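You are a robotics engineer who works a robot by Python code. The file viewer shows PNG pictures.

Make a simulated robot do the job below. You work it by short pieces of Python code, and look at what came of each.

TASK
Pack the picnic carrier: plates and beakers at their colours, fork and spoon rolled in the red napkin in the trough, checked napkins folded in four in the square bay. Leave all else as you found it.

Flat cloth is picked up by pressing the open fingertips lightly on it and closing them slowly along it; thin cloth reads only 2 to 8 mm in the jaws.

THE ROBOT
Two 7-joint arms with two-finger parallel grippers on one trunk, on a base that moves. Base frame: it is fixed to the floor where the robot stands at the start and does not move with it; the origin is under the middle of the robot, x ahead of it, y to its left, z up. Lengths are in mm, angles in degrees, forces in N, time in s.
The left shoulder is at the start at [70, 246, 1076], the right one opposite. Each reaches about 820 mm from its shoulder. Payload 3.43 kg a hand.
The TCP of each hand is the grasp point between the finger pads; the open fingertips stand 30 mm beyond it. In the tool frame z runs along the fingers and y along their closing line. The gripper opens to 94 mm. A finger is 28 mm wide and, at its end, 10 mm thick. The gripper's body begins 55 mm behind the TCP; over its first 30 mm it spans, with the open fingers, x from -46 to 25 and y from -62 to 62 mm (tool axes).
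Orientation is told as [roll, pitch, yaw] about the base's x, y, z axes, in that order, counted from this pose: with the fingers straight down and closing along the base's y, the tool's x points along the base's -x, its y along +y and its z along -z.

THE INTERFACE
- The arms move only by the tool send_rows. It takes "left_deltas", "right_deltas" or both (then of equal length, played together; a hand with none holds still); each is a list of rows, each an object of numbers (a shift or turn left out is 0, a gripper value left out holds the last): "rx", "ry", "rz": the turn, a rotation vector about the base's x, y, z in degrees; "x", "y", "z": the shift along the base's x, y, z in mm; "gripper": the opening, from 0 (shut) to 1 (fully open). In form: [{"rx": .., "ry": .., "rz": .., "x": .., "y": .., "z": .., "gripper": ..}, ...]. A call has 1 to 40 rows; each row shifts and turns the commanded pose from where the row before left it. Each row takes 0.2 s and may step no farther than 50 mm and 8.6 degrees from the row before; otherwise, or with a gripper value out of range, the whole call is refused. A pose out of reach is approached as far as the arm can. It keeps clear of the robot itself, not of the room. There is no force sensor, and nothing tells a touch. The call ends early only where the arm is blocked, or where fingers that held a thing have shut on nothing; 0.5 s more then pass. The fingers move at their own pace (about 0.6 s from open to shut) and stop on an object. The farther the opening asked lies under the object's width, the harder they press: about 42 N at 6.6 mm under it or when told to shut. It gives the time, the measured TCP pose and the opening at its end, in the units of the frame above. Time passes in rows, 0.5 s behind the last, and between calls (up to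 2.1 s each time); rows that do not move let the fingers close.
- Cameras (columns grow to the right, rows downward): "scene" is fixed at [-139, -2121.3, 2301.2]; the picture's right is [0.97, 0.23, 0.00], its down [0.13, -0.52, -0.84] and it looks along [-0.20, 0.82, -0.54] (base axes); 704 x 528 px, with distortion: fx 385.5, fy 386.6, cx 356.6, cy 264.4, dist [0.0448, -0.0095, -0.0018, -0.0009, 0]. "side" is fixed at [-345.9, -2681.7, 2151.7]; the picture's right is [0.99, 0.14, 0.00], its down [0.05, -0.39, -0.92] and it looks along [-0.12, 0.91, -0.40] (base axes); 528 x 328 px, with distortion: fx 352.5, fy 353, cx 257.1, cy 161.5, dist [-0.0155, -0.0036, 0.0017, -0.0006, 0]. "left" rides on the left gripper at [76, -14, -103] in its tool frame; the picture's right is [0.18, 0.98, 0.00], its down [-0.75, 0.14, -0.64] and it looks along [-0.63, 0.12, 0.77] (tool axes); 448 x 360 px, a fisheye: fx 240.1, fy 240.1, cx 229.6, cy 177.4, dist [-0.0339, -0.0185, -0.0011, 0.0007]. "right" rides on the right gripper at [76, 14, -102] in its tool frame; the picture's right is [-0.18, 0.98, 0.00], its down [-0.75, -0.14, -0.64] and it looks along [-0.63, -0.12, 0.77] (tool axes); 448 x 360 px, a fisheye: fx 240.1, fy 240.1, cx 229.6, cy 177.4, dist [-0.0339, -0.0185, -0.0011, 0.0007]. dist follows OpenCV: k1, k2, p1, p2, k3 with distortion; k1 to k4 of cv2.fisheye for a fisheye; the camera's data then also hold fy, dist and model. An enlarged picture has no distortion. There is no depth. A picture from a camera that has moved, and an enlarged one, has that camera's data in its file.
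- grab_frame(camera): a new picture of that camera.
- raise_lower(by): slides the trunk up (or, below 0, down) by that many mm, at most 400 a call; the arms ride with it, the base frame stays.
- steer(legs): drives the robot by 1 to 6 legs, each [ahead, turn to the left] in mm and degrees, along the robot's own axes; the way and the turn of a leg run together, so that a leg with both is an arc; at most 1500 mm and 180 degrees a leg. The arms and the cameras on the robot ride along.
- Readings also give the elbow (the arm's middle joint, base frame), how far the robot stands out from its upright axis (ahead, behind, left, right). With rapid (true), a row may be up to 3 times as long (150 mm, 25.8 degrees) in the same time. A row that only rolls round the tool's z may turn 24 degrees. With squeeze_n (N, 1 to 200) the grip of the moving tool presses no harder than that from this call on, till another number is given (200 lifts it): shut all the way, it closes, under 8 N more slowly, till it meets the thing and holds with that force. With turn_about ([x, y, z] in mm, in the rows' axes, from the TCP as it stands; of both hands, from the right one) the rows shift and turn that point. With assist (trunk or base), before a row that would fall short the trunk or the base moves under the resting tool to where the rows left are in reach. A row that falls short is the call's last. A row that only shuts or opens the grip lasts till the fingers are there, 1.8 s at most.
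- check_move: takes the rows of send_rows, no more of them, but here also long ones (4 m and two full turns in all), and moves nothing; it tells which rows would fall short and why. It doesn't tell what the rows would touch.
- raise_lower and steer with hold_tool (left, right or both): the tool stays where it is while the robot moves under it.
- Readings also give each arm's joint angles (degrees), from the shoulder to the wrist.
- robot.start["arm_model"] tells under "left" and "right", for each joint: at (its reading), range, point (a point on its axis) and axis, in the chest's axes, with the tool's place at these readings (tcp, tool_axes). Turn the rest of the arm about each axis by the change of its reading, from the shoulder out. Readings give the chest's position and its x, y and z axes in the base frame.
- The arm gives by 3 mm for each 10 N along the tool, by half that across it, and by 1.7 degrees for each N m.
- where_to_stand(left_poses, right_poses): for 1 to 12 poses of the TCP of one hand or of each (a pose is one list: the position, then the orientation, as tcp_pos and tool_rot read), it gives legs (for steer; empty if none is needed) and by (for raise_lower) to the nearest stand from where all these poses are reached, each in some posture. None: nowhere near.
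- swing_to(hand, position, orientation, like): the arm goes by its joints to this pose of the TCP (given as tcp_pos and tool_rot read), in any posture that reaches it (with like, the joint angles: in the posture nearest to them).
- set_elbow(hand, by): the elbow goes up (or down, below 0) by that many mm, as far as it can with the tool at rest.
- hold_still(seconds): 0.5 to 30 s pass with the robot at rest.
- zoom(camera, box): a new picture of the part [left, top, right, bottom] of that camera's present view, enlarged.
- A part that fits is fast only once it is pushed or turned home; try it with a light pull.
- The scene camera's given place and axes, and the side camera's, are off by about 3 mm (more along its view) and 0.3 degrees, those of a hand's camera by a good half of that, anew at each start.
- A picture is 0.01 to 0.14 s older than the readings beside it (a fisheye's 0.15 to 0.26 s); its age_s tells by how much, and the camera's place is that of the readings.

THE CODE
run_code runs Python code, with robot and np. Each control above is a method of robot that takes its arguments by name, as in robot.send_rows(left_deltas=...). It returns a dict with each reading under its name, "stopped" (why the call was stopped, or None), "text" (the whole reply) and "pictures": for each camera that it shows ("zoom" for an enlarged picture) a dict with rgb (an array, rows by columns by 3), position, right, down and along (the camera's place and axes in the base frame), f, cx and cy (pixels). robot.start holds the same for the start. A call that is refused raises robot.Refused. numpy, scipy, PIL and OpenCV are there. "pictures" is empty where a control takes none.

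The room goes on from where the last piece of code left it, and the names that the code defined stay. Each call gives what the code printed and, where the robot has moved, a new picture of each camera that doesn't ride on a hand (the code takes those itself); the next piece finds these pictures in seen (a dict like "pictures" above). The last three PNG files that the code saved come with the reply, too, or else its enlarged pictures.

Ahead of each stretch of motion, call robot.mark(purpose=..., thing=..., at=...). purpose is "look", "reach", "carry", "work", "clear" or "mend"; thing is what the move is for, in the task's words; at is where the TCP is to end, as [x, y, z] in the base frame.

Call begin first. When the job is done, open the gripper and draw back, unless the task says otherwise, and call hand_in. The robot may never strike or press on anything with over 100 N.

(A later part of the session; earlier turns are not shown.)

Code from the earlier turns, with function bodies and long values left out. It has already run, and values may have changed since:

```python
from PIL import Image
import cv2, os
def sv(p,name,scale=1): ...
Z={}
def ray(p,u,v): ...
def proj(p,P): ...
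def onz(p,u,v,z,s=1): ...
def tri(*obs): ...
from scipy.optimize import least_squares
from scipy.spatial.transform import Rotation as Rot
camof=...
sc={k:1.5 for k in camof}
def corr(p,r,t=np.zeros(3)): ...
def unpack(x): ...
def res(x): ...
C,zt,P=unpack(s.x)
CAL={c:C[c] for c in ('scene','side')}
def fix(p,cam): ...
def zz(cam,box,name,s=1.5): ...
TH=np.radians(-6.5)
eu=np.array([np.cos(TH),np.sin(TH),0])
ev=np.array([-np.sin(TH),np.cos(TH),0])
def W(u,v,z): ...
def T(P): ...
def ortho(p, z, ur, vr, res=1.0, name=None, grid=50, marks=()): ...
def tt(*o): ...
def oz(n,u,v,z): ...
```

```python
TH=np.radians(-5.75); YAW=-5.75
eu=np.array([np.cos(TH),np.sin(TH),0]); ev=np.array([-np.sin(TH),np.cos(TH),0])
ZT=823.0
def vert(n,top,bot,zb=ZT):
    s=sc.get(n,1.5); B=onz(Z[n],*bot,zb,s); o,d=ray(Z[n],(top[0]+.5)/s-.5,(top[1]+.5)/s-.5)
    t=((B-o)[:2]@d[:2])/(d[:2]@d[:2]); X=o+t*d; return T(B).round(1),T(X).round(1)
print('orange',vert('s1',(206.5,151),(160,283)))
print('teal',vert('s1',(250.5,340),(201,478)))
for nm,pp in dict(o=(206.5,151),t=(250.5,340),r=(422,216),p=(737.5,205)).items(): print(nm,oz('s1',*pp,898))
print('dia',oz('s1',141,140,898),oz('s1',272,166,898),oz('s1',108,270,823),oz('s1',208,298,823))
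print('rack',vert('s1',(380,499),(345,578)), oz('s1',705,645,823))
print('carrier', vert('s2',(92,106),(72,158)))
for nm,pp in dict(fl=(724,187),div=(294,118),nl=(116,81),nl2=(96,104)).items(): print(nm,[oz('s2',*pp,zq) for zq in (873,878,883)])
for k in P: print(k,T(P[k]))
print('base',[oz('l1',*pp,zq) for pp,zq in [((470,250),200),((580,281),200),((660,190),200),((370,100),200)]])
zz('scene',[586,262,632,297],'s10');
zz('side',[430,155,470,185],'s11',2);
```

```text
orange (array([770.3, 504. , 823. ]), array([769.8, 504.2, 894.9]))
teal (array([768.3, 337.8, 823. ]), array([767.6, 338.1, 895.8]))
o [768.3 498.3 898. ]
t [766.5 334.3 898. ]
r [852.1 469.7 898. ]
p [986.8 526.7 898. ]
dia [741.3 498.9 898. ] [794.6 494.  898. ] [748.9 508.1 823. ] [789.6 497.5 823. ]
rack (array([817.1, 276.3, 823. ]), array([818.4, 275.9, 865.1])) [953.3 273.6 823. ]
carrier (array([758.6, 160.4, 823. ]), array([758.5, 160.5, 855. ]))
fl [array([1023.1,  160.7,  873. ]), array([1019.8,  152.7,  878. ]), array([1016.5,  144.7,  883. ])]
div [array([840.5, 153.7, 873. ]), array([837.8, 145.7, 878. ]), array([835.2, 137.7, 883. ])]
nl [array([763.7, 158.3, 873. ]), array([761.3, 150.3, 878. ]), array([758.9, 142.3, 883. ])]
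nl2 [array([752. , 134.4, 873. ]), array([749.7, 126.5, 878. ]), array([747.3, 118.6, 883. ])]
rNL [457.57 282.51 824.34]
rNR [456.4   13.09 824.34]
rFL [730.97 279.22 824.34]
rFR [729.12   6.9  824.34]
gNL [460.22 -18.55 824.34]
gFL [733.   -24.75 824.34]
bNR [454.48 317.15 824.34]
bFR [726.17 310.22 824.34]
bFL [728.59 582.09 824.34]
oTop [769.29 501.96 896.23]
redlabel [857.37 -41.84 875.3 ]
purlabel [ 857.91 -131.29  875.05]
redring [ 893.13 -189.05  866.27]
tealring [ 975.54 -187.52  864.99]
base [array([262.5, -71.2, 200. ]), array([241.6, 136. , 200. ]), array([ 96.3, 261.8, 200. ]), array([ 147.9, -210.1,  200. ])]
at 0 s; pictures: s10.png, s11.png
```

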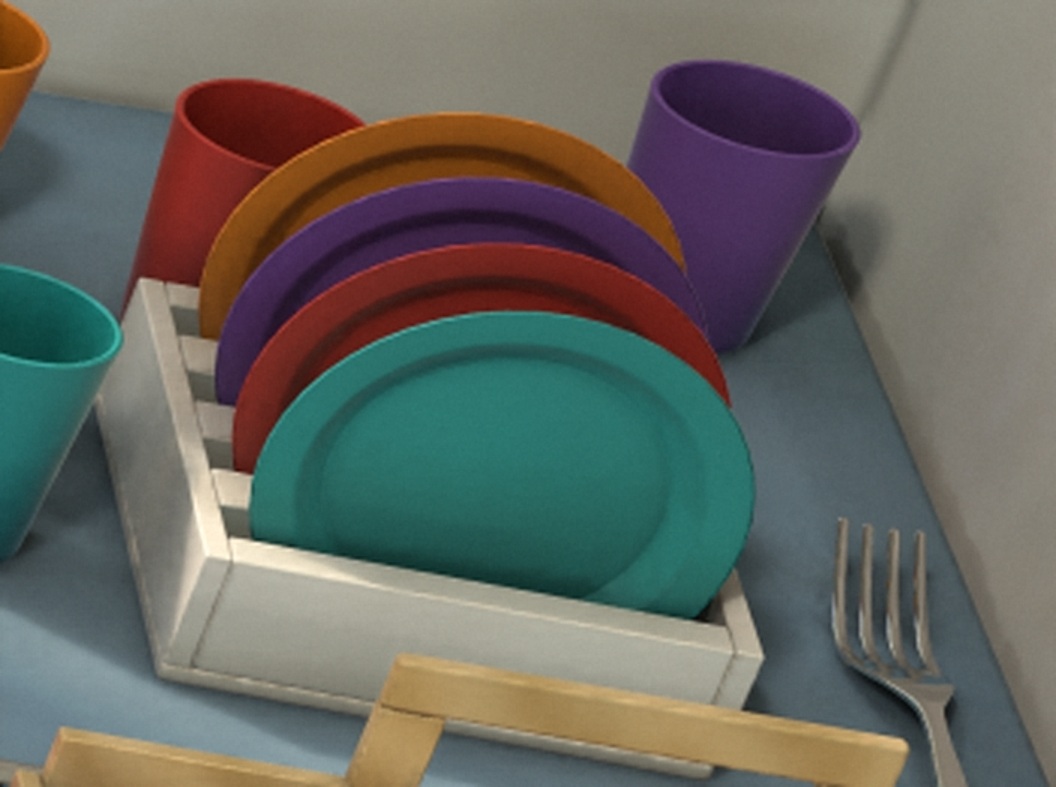

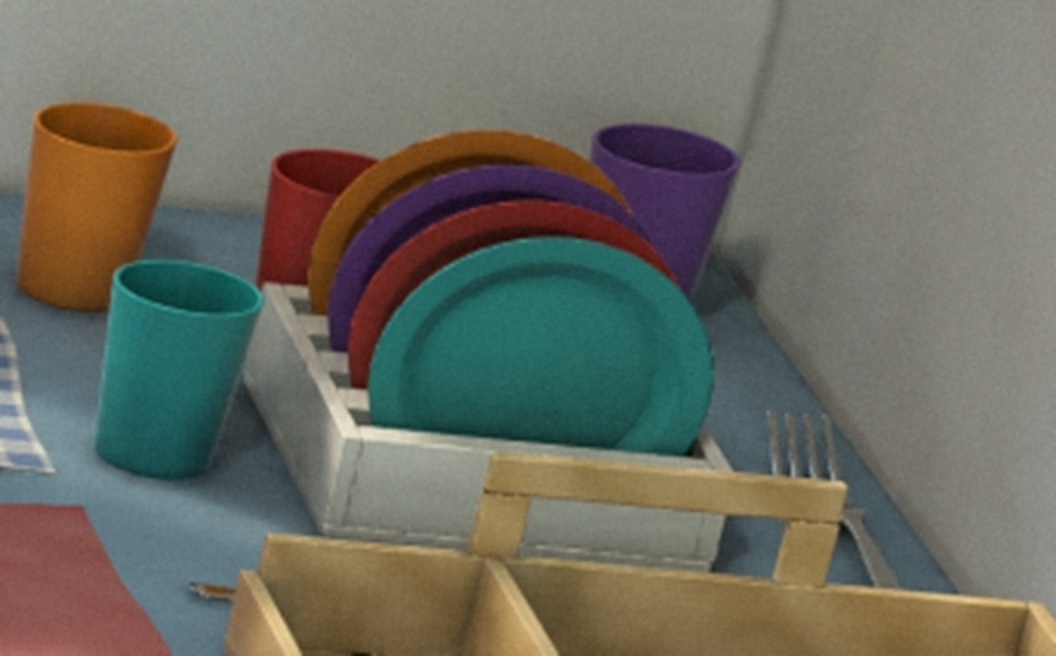

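```python
zz('right',[70,20,230,150],'r2')
zz('left',[60,0,200,70],'l3')
zz('scene',[400,325,540,445],'s12')
```

```text
at 0 s; pictures: r2.png, l3.png, s12.png
```

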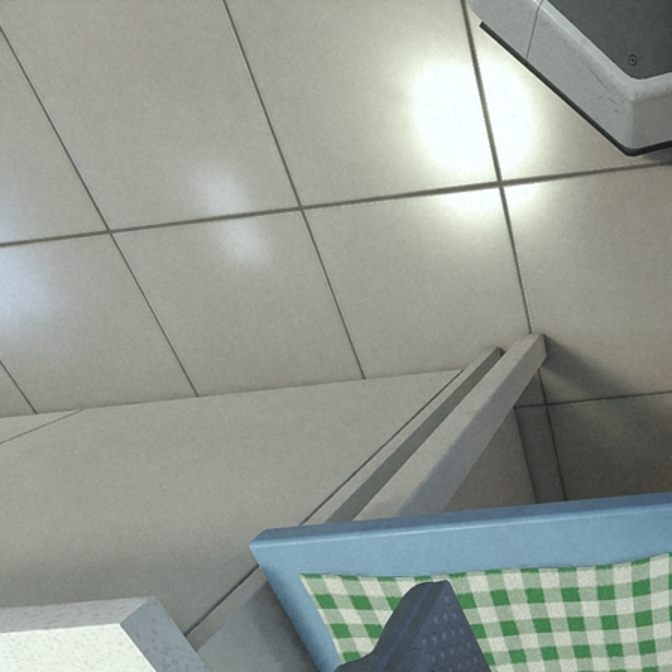

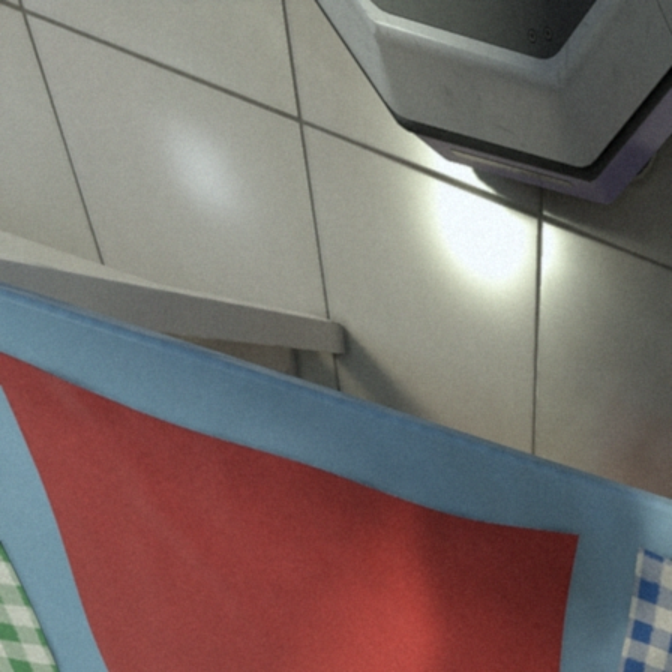

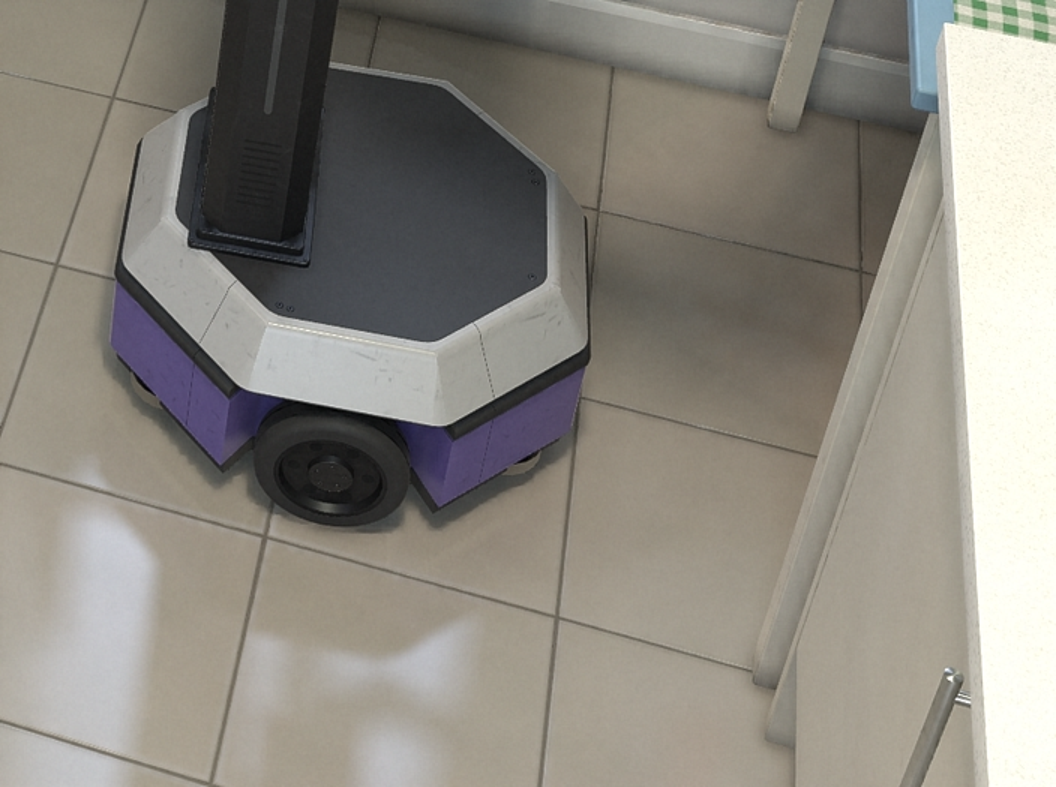

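```python
print('leg corner',oz('r2',543,334,0),oz('r2',547,358,0),oz('l3',343,324,0),oz('l3',345,353,0),oz('s12',753,684,0))
for nm,o in dict(fr=[(Z['r2'],632,156,1.5),(Z['l3'],408,130,1.5),(Z['s12'],589,360,1.5)]).items():
    X,r=tri(*o); print(nm,X,r,np.hypot(X[0]-2.6,X[1]+3))
print('green NR',oz('r2',299,573,824),'table corner',oz('r2',251,545,823))
R0m=np.diag([-1.,1,-1])
def Rrpy(r): return Rot.from_euler('xyz',r,degrees=True).as_matrix()@R0m
def rpy(Rm): return Rot.from_matrix(Rm@R0m.T).as_euler('xyz',degrees=True)
def RT(yaw=0,tilt=0,roll=0):
    # yaw in table frame; tilt>0: fingers point forward (camera side goes back/under)
    return Rrpy([roll,-tilt,yaw+YAW])
AM=robot.start['arm_model']
def fk(h,q):
    m=AM[h]; Rm=np.eye(3); t=np.zeros(3); pts=[]; axs=[]
    for i in range(7):
        a=Rm@np.array(m['axis'][i]); a/=np.linalg.norm(a); p=Rm@np.array(m['point'][i])+t
        pts.append(p);axs.append(a)
        Ri=Rot.from_rotvec(a*np.radians(q[i]-m['at'][i])).as_matrix()
        Rm=Ri@Rm; t=Ri@(t-p)+p
    return Rm@np.array(m['tcp'])+t, Rm@np.array(m['tool_axes']).T, np.array(pts), np.array(axs)
def ikstep(h,q,p,Rm,it=40):
    q=np.array(q,float); lo,hi=np.array(AM[h]['range']).T
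    for _ in range(it):
        x,Rc,pts,axs=fk(h,q)
        e=np.r_[p-x,200*Rot.from_matrix(Rm@Rc.T).as_rotvec()]
        if np.linalg.norm(e)<.2: break
        J=np.vstack([np.cross(axs,x-pts).T,200*axs.T])
        w=np.clip(np.minimum(q-lo,hi-q)/25,.03,1)
        dq=w*(J.T@np.linalg.solve((J*w)@J.T+25*np.eye(6),e))
        dq=np.degrees(dq); dq*=min(1,10/np.abs(dq).max()); q=np.clip(q+dq,lo,hi)
    return q,np.linalg.norm(e)
print(fk('left',robot.start['left_joint angles'])[:2], Rrpy([0,0,0]))
print(RT(0,30)[:,2])
```

```text
leg corner [ 463.7 -259.5    0. ] [ 499.5 -260.3    0. ] [ 468.  -257.4    0. ] [ 502.6 -259.8    0. ] [ 461.7 -286.3    0. ]
fr [ 250.6 -100.   168.6] [2.6, 4.2, 2.8] 266.29494925739766
green NR [ 459.3 -291.   824. ] table corner [ 437.9 -313.1  823. ]
(array([485.81, 328.74,  -5.82]), array([[-1., -0., -0.],
       [-0.,  1.,  0.],
       [ 0.,  0., -1.]])) [[-1.  0.  0.]
 [ 0.  1.  0.]
 [ 0.  0. -1.]]
[ 0.5  -0.05 -0.87]
at 0 s; pictures: none, as the robot has not moved
```

```python
S={}
def upd(r):
    for k,v in r.items():
        if k not in('pictures','text'): S[k]=v
    return r
upd(robot.start)
def st():
    for h in('left','right'):
        print(h,'T',T(S[h+'_tcp_pos']).round(1),'rot',S[h+'_tool_rot'],'w',S[h+'_gripper_width'],'elb',T(S[h+'_elbow']).round(0),'q',np.round(S[h+'_joint angles']).astype(int).tolist())
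    b=S['robot x, y, heading']; print('base',T([b[0],b[1],0])[:2].round(0),round(b[2]-YAW,1),'chest z',S['chest position'][2],'t',S['t'],'stopped',S['stopped'])
def grab(cam,name,s=2):
    p=robot.grab_frame(camera=cam)['pictures'][cam]; Z[name]=p; sc[name]=s; sv(p,name+'.png',s); return p
robot.mark(purpose='reach',thing='beakers and plates',at=list(W(934,10,1070)))
r=upd(robot.steer(legs=[[300,0]])); print(r['text']); st()
grab('left','L1'); grab('right','R1')
zz('left',[120,60,340,230],'l4');
```

```text
t: 1.9
left_tcp_pos: [793.8, 328.8, 1068.4]
left_tool_rot: [0.0, 0.3, 0.0]
left_gripper_width: 94.1
left_joint angles: [152.2, 52.2, 39.4, 96.0, -20.3, -111.8, 64.5]
left_elbow: [484.0, 464.0, 1235.0]
right_tcp_pos: [659.0, -72.6, 1091.6]
right_tool_rot: [-0.1, 0.2, 0.0]
right_gripper_width: 94.1
right_joint angles: [150.1, 32.0, 66.0, 114.3, -8.8, -101.3, 99.7]
right_elbow: [514.0, -377.0, 1295.0]
trunk travel left (down, up): [-656.0, 184.0]
robot x, y, heading: [303.7, -1.3, 0.2]
stands out: [550.0, 270.0, 540.0, 450.0]
chest position: [307.5, 0.1, 1076.0]
chest axes: [[1.0, 0.0, -0.0037], [0.0, 1.0, -0.0001], [0.0037, 0.0001, 1.0]]
left T [ 756.9  406.7 1068.4] rot [0.0, 0.3, 0.0] w 94.1 elb [ 435.  510. 1235.] q [152, 52, 39, 96, -20, -112, 64]
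right T [ 663.    -6.2 1091.6] rot [-0.1, 0.2, 0.0] w 94.1 elb [ 549. -324. 1295.] q [150, 32, 66, 114, -9, -101, 100]
base [302.  29.] 6.0 chest z 1076.0 t 1.9 stopped None
at 2 s; pictures: scene, side, L1.png, R1.png, l4.png
```

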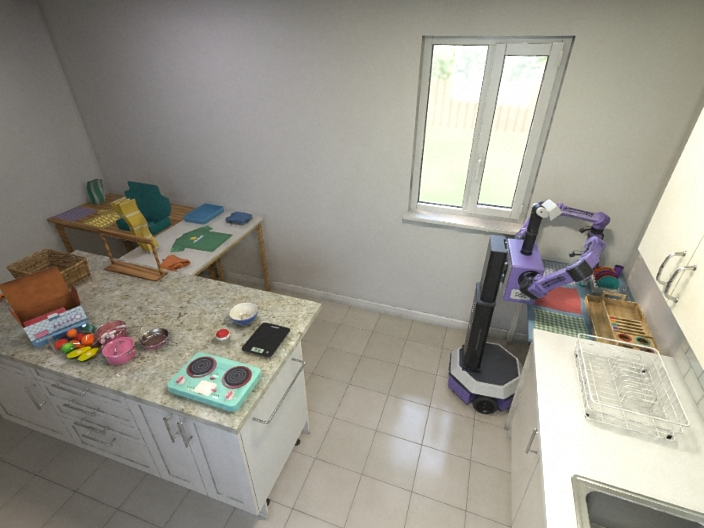

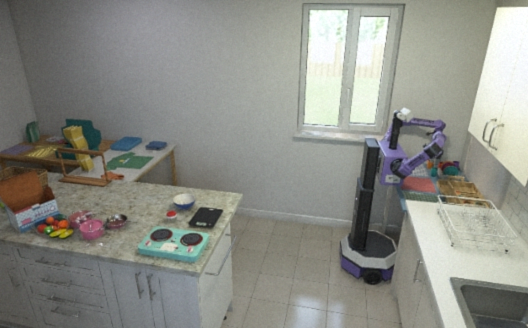

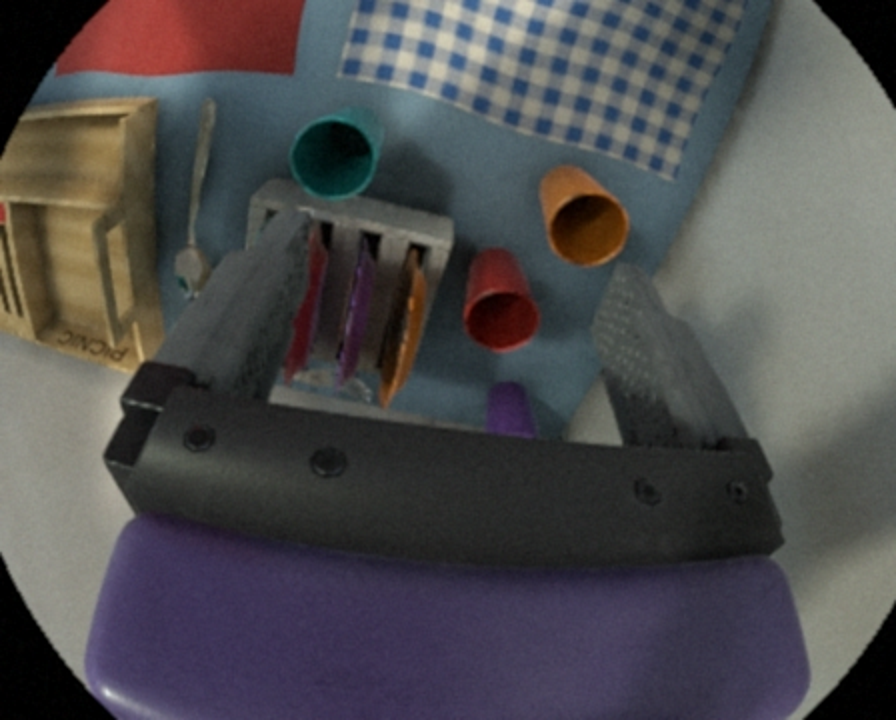

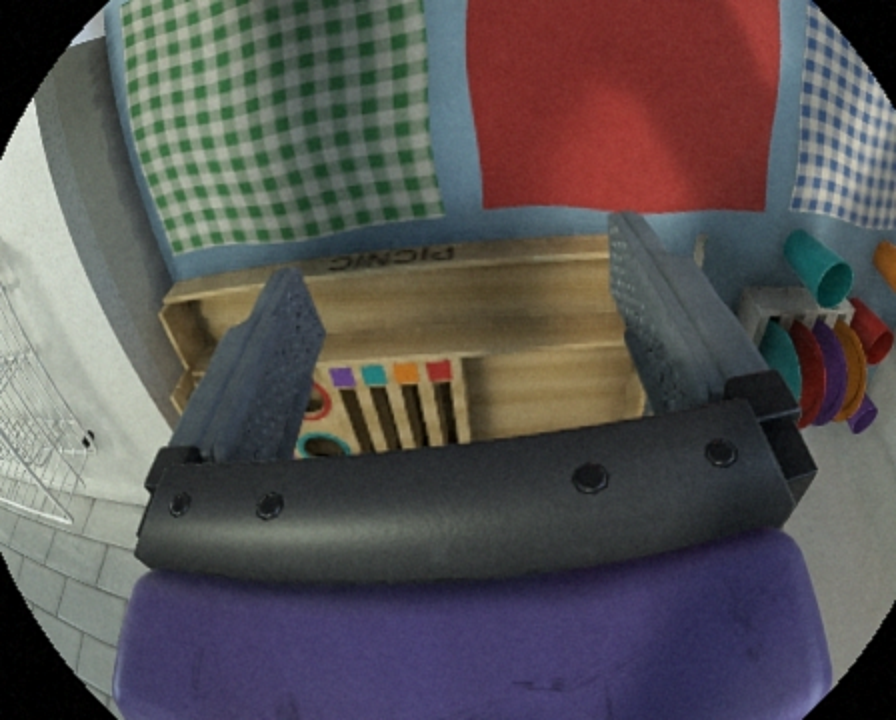

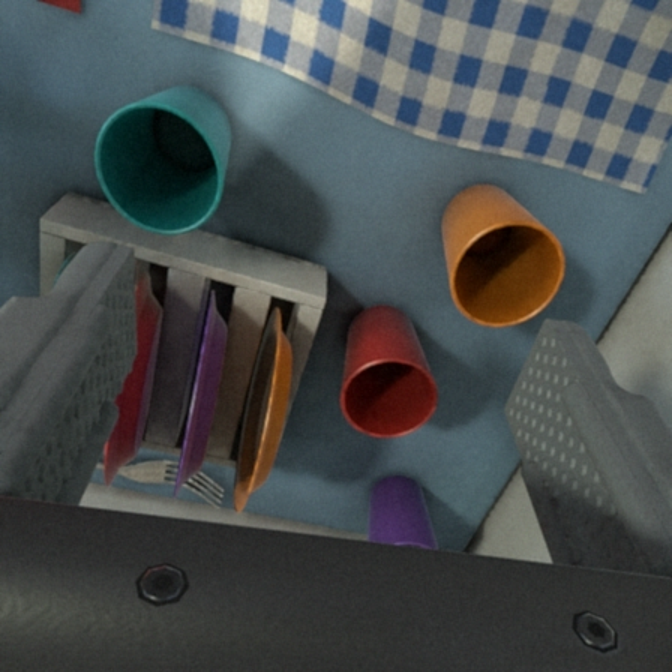

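```python
zz('left',[115,80,240,215],'l5',2)
zz('right',[360,105,448,225],'r3',2)
zz('left',[0,30,130,190],'l6',2)
print(Z['l5']['position'],Z['L1']['position'],Z['l5']['along'],Z['L1']['along'])
```

```text
[ 718.8  315.9 1170.8] [ 718.8  315.9 1170.8] [ 0.63  0.12 -0.77] [ 0.63  0.12 -0.77]
at 2 s; pictures: l5.png, r3.png, l6.png
```

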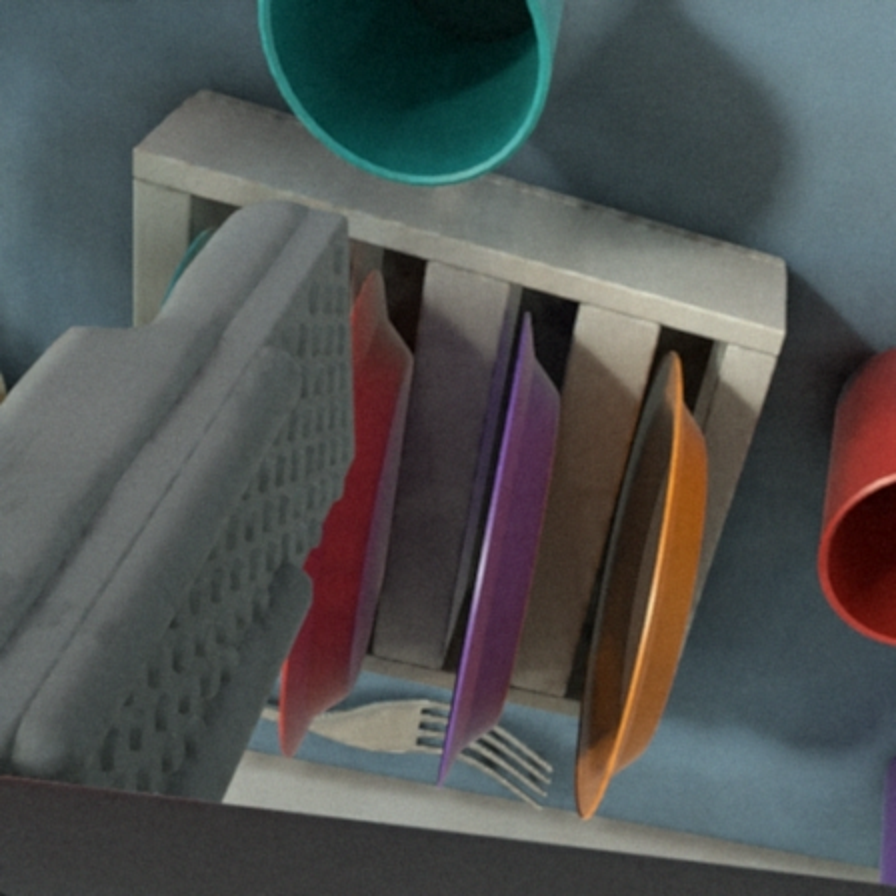

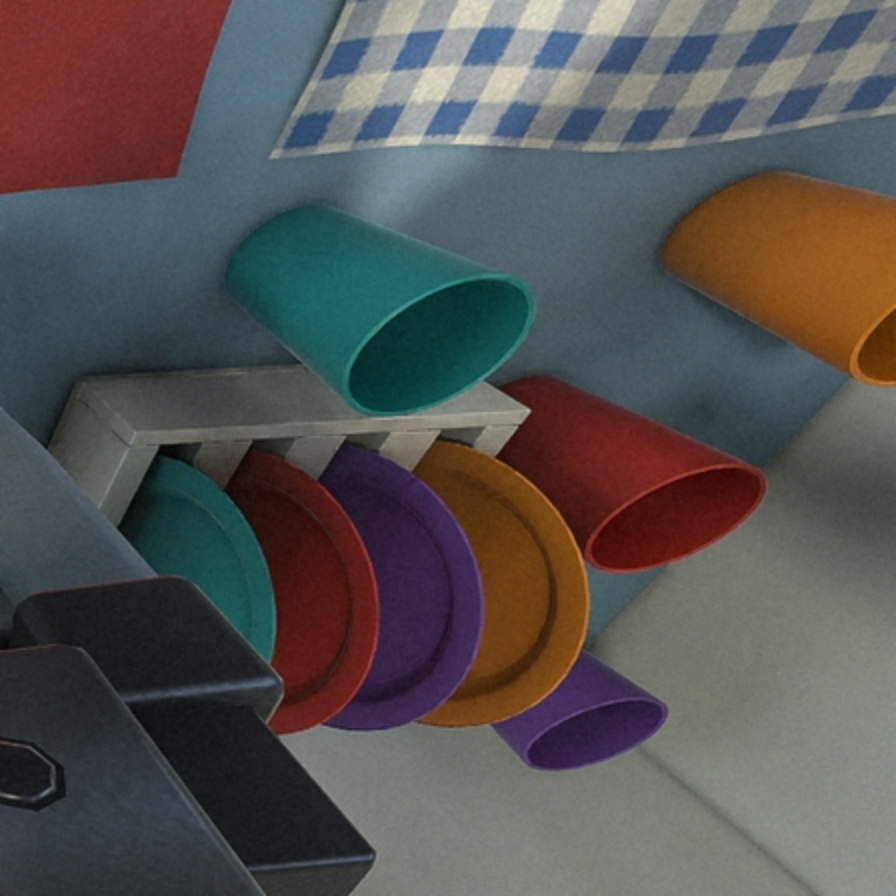

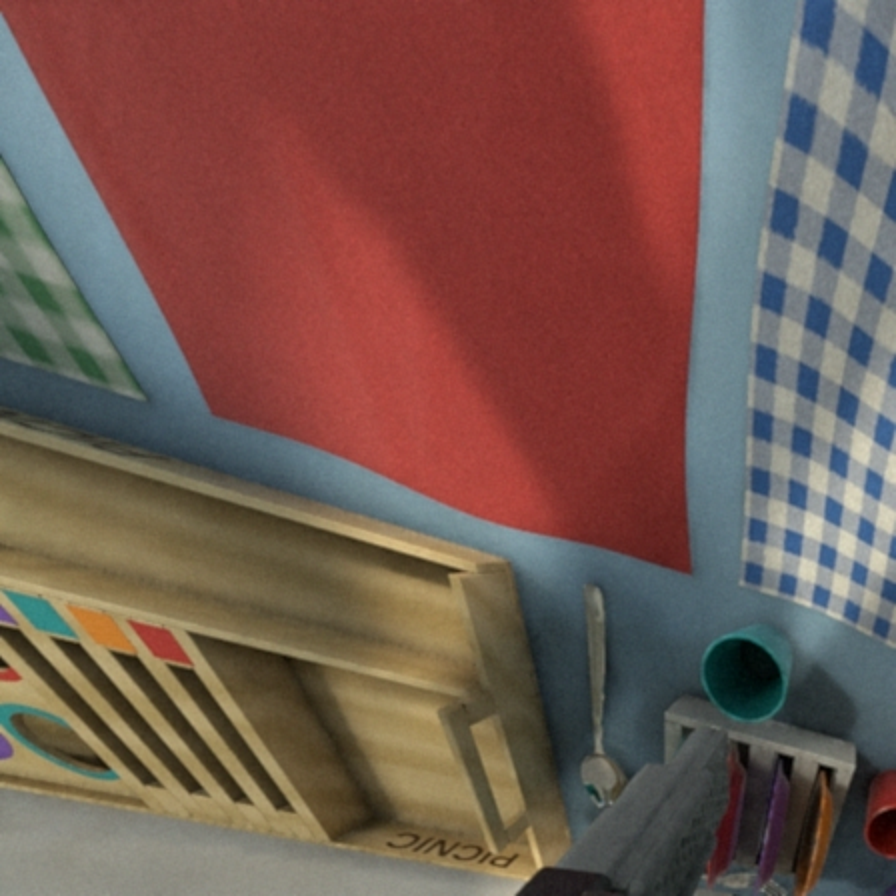

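```python
for n in('l5','r3','l6','s11'): sc[n]=2
def circ(c,r,a,b,n=360):
    # c in table frame; normal along v, leaned by a (about u), turned by b (about z)
    t=np.linspace(0,2*np.pi,n,endpoint=False)
    Pc=np.stack([r*np.cos(t),0*t,r*np.sin(t)],1)
    Pc=Rot.from_euler('xz',[a,b],degrees=True).apply(Pc)+c
    return Pc[:,:1]*eu+Pc[:,1:2]*ev+Pc[:,2:]*np.array([0,0,1.])
def hcirc(c,r,n=360):
    t=np.linspace(0,2*np.pi,n,endpoint=False)
    return W(*c)+np.stack([r*np.cos(t),r*np.sin(t),0*t],1)
def cdist(Pw,obs):
    out=[]
    for n,pp in obs.items():
        s=sc.get(n,1.5); uv=(proj(Z[n],Pw)+.5)*s-.5; a=uv; b=np.roll(uv,-1,0); ab=b-a
        mmpp=np.linalg.norm(Pw.mean(0)-Z[n]['position'])/Z[n]['f']/s
        for q in pp:
            t=np.clip(((q-a)*ab).sum(1)/(ab*ab).sum(1),0,1); d=np.linalg.norm(a+t[:,None]*ab-q,axis=1)
            out.append(d.min()*mmpp*(0.4 if n[0]=='s' else 1))
    return np.array(out)
plates={
'orange':{'l5':[(673,353),(677,450),(655,600),(620,755),(585,817),(578,770),(597,600),(632,450)],'r3':[(450,441),(520,470),(588,600),(560,685),(470,727)],'s10':[(465,112),(300,160),(200,315),(620,165),(683,260)]},
'purple':{'l5':[(527,313),(510,430),(480,590),(441,785)],'r3':[(360,445),(430,485),(483,600),(455,680),(370,730)],'s10':[(480,177),(320,220),(216,375),(640,230),(704,325)]},
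'red':{'l5':[(374,271),(280,700),(287,756)],'r3':[(262,451),(330,490),(379,610),(360,680),(290,733)],'s10':[(500,243),(340,285),(234,440),(660,295),(728,395)]},
'teal':{'l5':[(205,230),(170,285)],'r3':[(170,457),(230,505),(276,620)],'s10':[(520,310),(360,350),(251,510),(680,360),(754,490),(700,612)]}}
PL={}
for (k,o),v0 in zip(plates.items(),[385,355,325,295]):
    f=lambda x:np.r_[cdist(circ(x[:3],x[3],x[4],x[5]),o),(x[3]-65)/5,x[4]/20,x[5]/10]
    s=least_squares(f,[885,v0,895,65,0,0],x_scale=[1,1,1,1,1,1]); PL[k]=s.x
    print(k,s.x,np.abs(s.fun).max(),'top',T(circ(s.x[:3],*s.x[3:])[90]))
beak={'teal':{'l4':[(95,162),(160,233),(221,170),(160,103)],'r3':[(343,390),(385,415),(535,310),(480,274),(400,305),(470,385)]},
'red':{'l4':[(340,398),(388,438),(438,398),(388,360)],'r3':[(586,552),(620,573),(766,485),(725,462),(650,485),(710,545)]},
'orange':{'l4':[(450,277),(500,327),(565,270),(515,224)],'r3':[(850,365),(880,386),(870,325)]},
'purple':{'r3':[(525,755),(555,771),(668,712),(635,697),(580,712),(620,752)],'s10':[(648,92),(710,60),(860,130),(800,157)]}}
BK={}
for (k,o),c0 in zip(beak.items(),[(768,338),(853,473),(770,504),(987,530)]):
    f=lambda x:np.r_[cdist(hcirc(x[:3],x[3]),o),(x[2]-896)/5]
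    s=least_squares(f,[*c0,896,27]); BK[k]=s.x; print(k,s.x,np.abs(s.fun).max())
print('check corners',tt(('l6',692,574),('r3',178,177)),tt(('l6',740,583),('r3',270,158)),tt(('l6',213,415),('R1',484,208)),tt(('l6',148,401),('R1',444,214)))
print('rack',tt(('l5',134,150),('r3',131,432)),tt(('l5',785,332),('r3',531,409)))
```

```text
orange [889.74 403.12 897.29  57.79   6.23   7.31] 4.145060082248903 top [890.54 396.9  954.74]
purple [892.96 364.29 890.05  59.53  -1.51   1.62] 3.823144571148261 top [892.91 365.86 949.56]
red [891.95 325.75 891.54  59.24  -3.11  -0.71] 4.981178622999105 top [891.99 328.97 950.69]
teal [892.47 297.15 886.87  56.86  -4.41   3.94] 5.07382600032467 top [892.17 301.51 943.56]
teal [777.52 335.72 897.27  26.76] 0.6301758024168695
red [863.96 471.35 896.62  27.04] 1.028161209542587
orange [779.79 501.36 896.98  26.73] 0.8581998299730405
purple [980.93 507.89 909.18  25.43] 2.6356893144198468
check corners (array([741., 280., 825.]), [0.2, 0.2]) (array([737., 312., 823.]), [0.3, 0.3]) (array([740.,   7., 821.]), [1.2, 1.2]) (array([744., -26., 820.]), [1.5, 1.5])
rack (array([829., 274., 864.]), [0.1, 0.1]) (array([830., 425., 865.]), [0.1, 0.1])
at 2 s; pictures: none, as the robot has not moved
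```

```python
r=robot.grab_frame(camera='left'); print(r['text'])
zz('left',[0,30,130,190],'l7',2); sc['l7']=2
print(Z['l7']['position'],Z['l7']['along'])
zz('right',[130,0,448,150],'r4',2); sc['r4']=2
zz('scene',[560,225,630,290],'s13')
```

```text
taken
[ 718.8  315.9 1170.8] [ 0.63  0.12 -0.77]
at 2 s; pictures: l7.png, r4.png, s13.png
```

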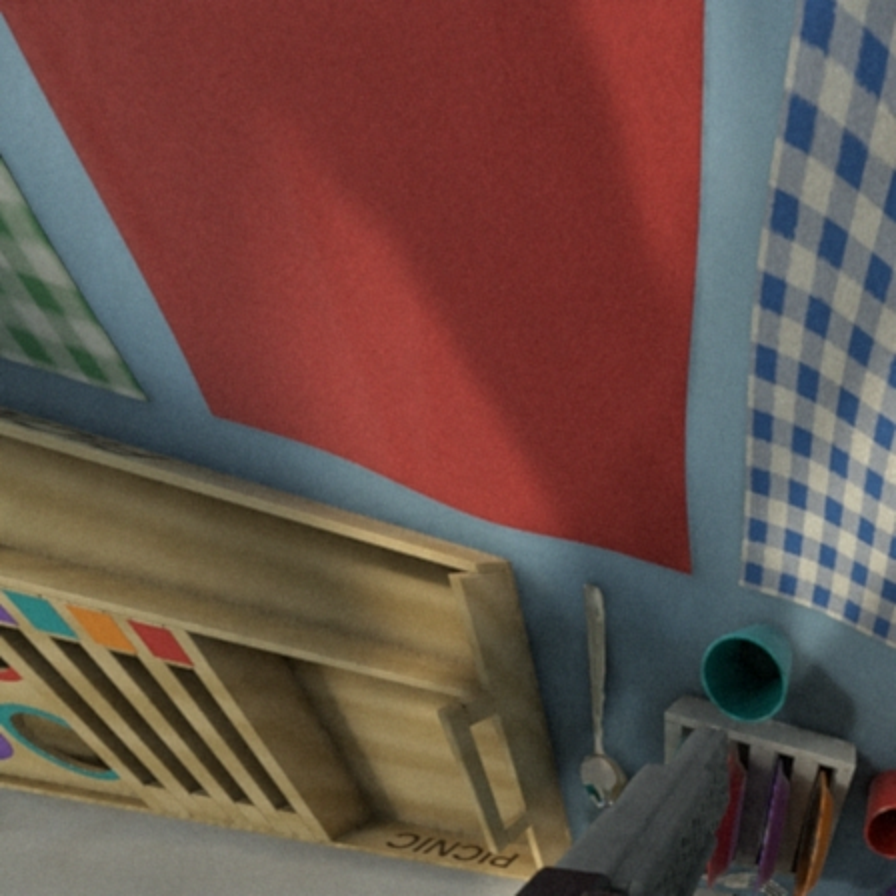

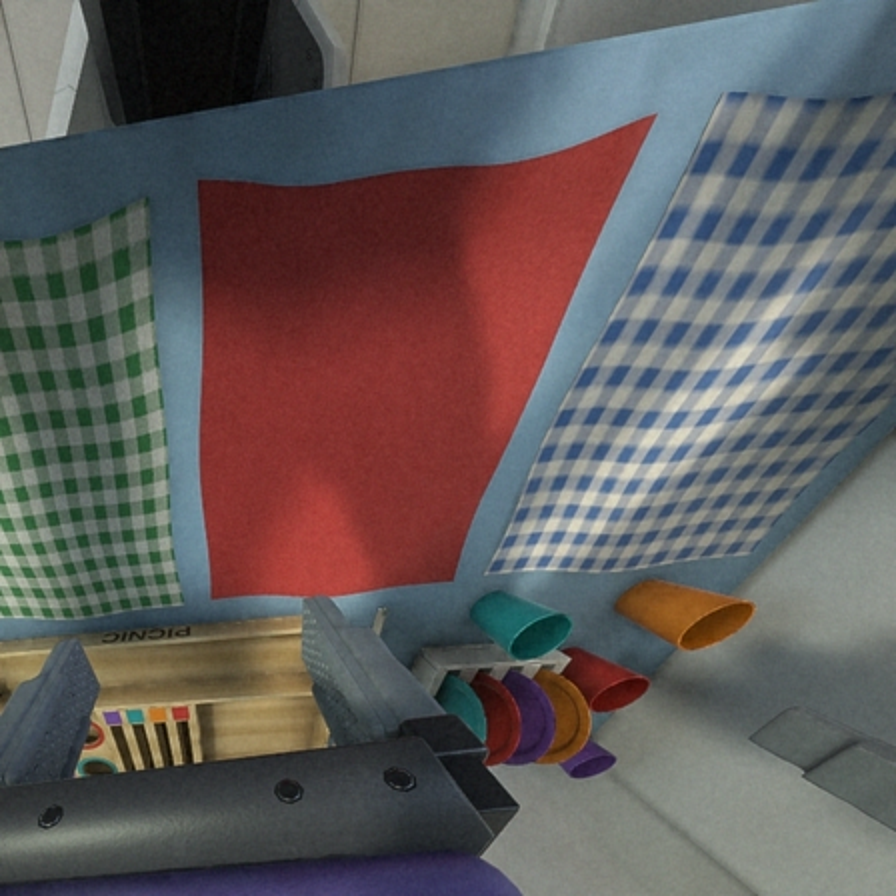

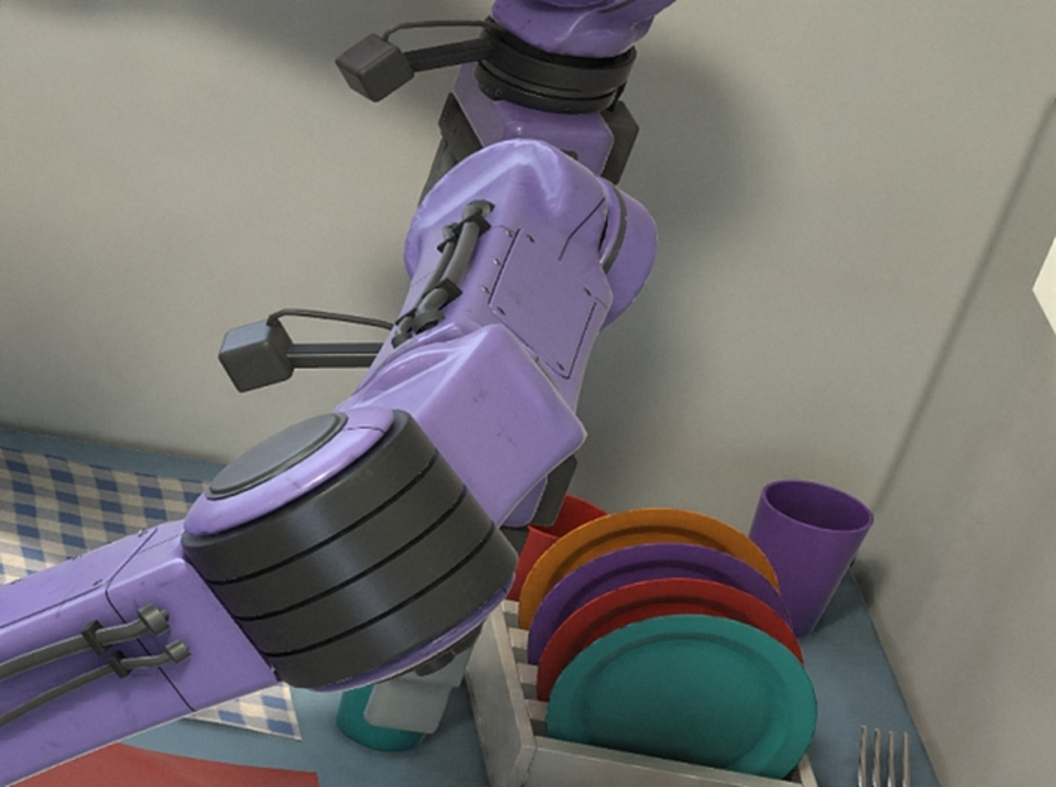

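```python
for k,pp in dict(rNR=(198,181),rNL=(658,114),rFR=(212,599),rFL=(453,581),gNL=(147,197),bNR=(722,93),bFR=(485,574),bFL=(750,552)).items():
    print(k,oz('r4',*pp,824),oz('r4',*pp,824)-T(P[k]))
for k,pp in dict(rFR=(213,415),rFL=(692,574),bFR=(740,583),gFL=(148,401)).items():
    print(k,oz('l7',*pp,824)-T(P[k]))
print('bFL',oz('l4',645,192,824)-T(P['bFL']))
print(robot.check_move(left_deltas=[{'x':0}]))
```

```text
rNR [466.1  13.1 824. ] [ 9.7   0.01 -0.34]
rNL [467.1 284.8 824. ] [ 9.53  2.29 -0.34]
rFR [739.4   8.4 824. ] [10.28  1.5  -0.34]
rFL [741.3 279.2 824. ] [10.33 -0.02 -0.34]
gNL [469.  -20.1 824. ] [ 8.78 -1.55 -0.34]
bNR [463.5 316.4 824. ] [ 9.02 -0.75 -0.34]
bFR [736.3 311.3 824. ] [10.13  1.08 -0.34]
bFL [736.  580.4 824. ] [ 7.41 -1.69 -0.34]
rFR [11.98  2.7  -0.34]
rFL [ 9.93  0.28 -0.34]
bFR [10.53  2.28 -0.34]
gFL [11.8   2.35 -0.34]
bFL [ 9.21  0.41 -0.34]
{'stopped': None, 'text': 'every row is in reach', 'every row is in reach': '', 'pictures': {}}
at 2 s; pictures: scene, side
```

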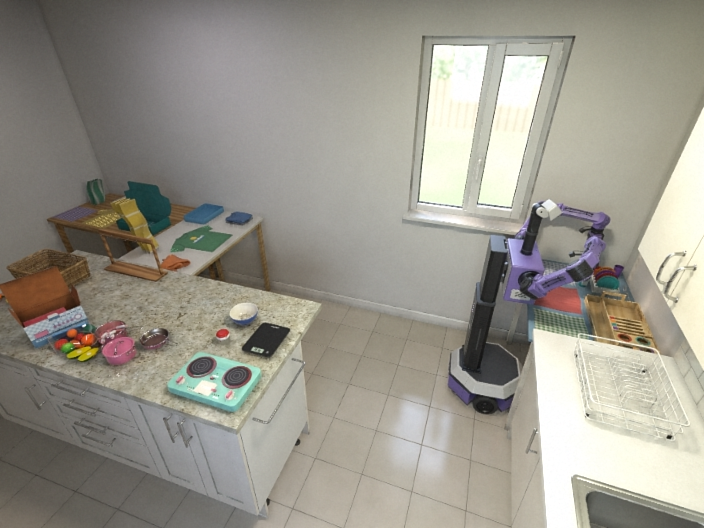

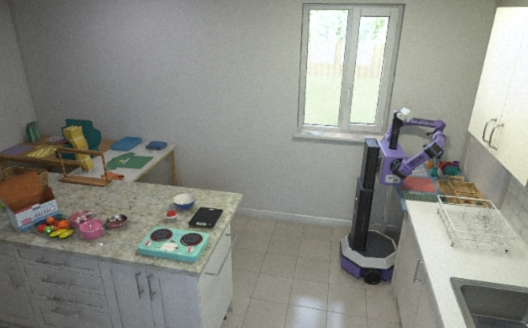

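```python
# keep one fixed map (start frame); pictures from hand cameras get shifted into it
def shift(n,d):
    Z[n]=dict(Z[n]); Z[n]['position']=np.array(Z[n]['position'])+d
for n in('L1','R1','l4','l5','l6','l7','r3','r4'): shift(n,-W(10,0.7,0))
for (k,o),v0 in zip(plates.items(),[397,364,331,298]):
    f=lambda x:np.r_[cdist(circ(x[:3],x[3],x[4],x[5]),o),(x[3]-60)/2,x[4]/20,x[5]/5]
    s=least_squares(f,[885,v0,890,60,0,0],loss='soft_l1'); PL[k]=s.x
    print(k,s.x,np.abs(s.fun).max(),'top',T(circ(s.x[:3],*s.x[3:])[90]))
for (k,o),c0 in zip(beak.items(),[(768,338),(853,473),(770,504),(987,530)]):
    f=lambda x:np.r_[cdist(hcirc(x[:3],x[3]),o),(x[2]-897)/1]
    s=least_squares(f,[*c0,896,27]); BK[k]=s.x; print(k,s.x,np.abs(s.fun).max())
print('wall',oz('l4',668,255,823),oz('l4',470,548,823),oz('l5',250,750,823),oz('l5',880,868,823),oz('r3',590,648,823))
robot.mark(purpose='reach',thing='plates and beakers',at=list(W(934,10,1070)))
r=upd(robot.steer(legs=[[55,-40]])); st(); print(S['chest axes'],S['chest position'])
grab('left','L2'); grab('right','R2');
```

```text
orange [888.4  401.14 887.48  60.28  -4.39  -0.91] 1.4471643995524783 top [888.47 405.75 947.58]
purple [886.74 364.98 887.33  60.28  -3.11  -0.17] 2.2006001174100898 top [886.75 368.25 947.52]
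red [886.63 328.64 887.81  60.05  -3.49  -1.1 ] 0.840607324264255 top [886.7  332.29 947.76]
teal [886.93 294.45 886.35  60.08  -4.95   1.81] 0.9232077899791772 top [886.77 299.63 946.21]
teal [767.55 335.06 897.21  26.76] 0.6086172951906301
red [853.87 470.5  896.74  27.02] 1.0718225534481822
orange [769.78 500.64 897.    26.73] 0.8414076287742037
purple [987.51 528.4  897.3   26.44] 1.0023690117154143
wall [755.6 617.2 823. ] [1033.   615.1  823. ] [1044.4  293.6  823. ] [1041.1  523.6  823. ] [1012.9  607.7  823. ]
left T [ 942.2   22.7 1070.5] rot [0.0, 0.0, -39.4] w 94.1 elb [ 761.  304. 1236.] q [152, 52, 39, 96, -20, -112, 64]
right T [ 607.4 -237.4 1092.7] rot [-0.1, 0.0, -39.3] w 94.1 elb [ 321. -413. 1295.] q [150, 32, 66, 114, -9, -101, 100]
base [352.  18.] -33.5 chest z 1076.0 t 4.8 stopped None
[[0.7731, -0.6343, 0.0001], [0.6343, 0.7731, -0.0003], [0.0001, 0.0003, 1.0]] [355.2, -17.8, 1076.0]
at 5 s; pictures: scene, side, L2.png, R2.png
```

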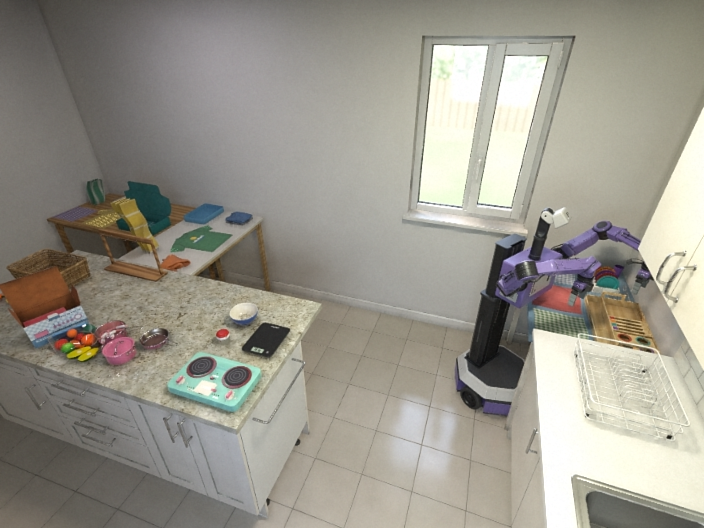

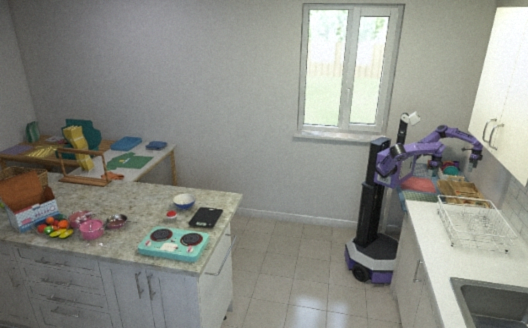

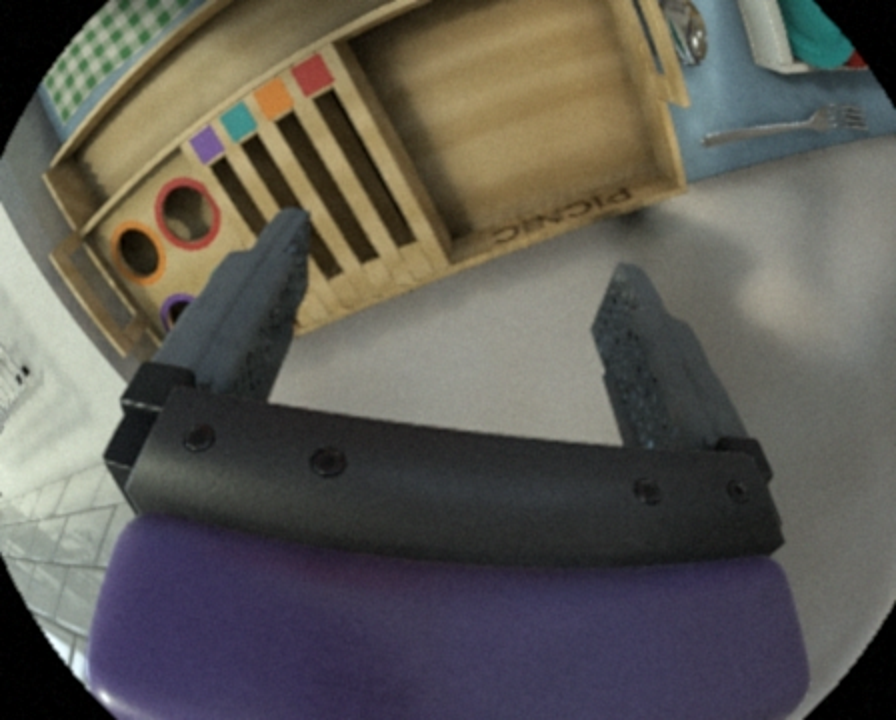

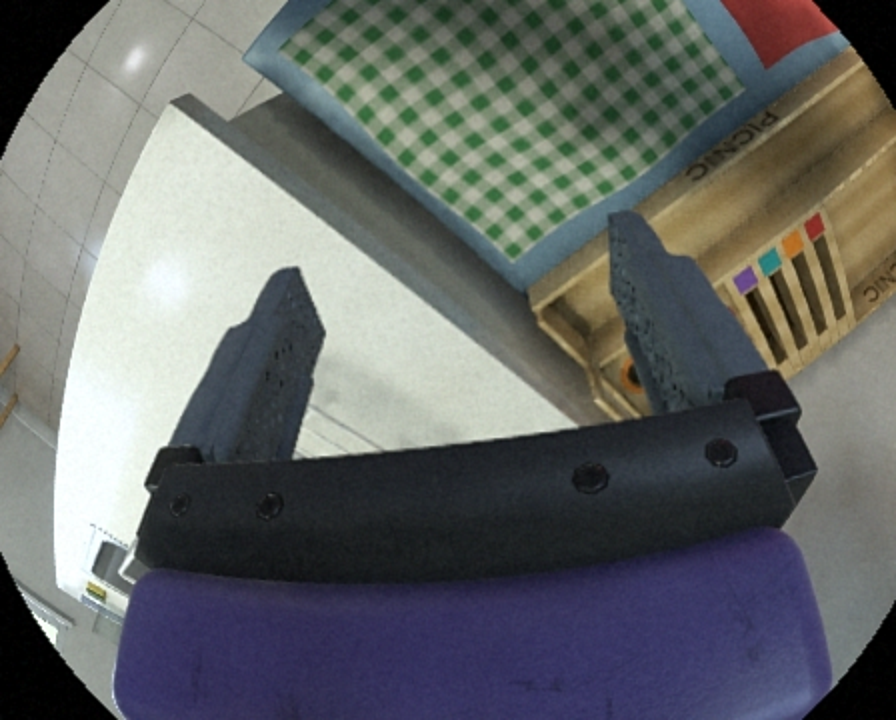

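```python
zz('left',[20,10,230,185],'l8',2); sc['l8']=2
zz('right',[250,0,448,220],'r5',2); sc['r5']=2
zz('left',[290,0,448,110],'l9',2); sc['l9']=2
```

```text
at 5 s; pictures: l8.png, r5.png, l9.png
```

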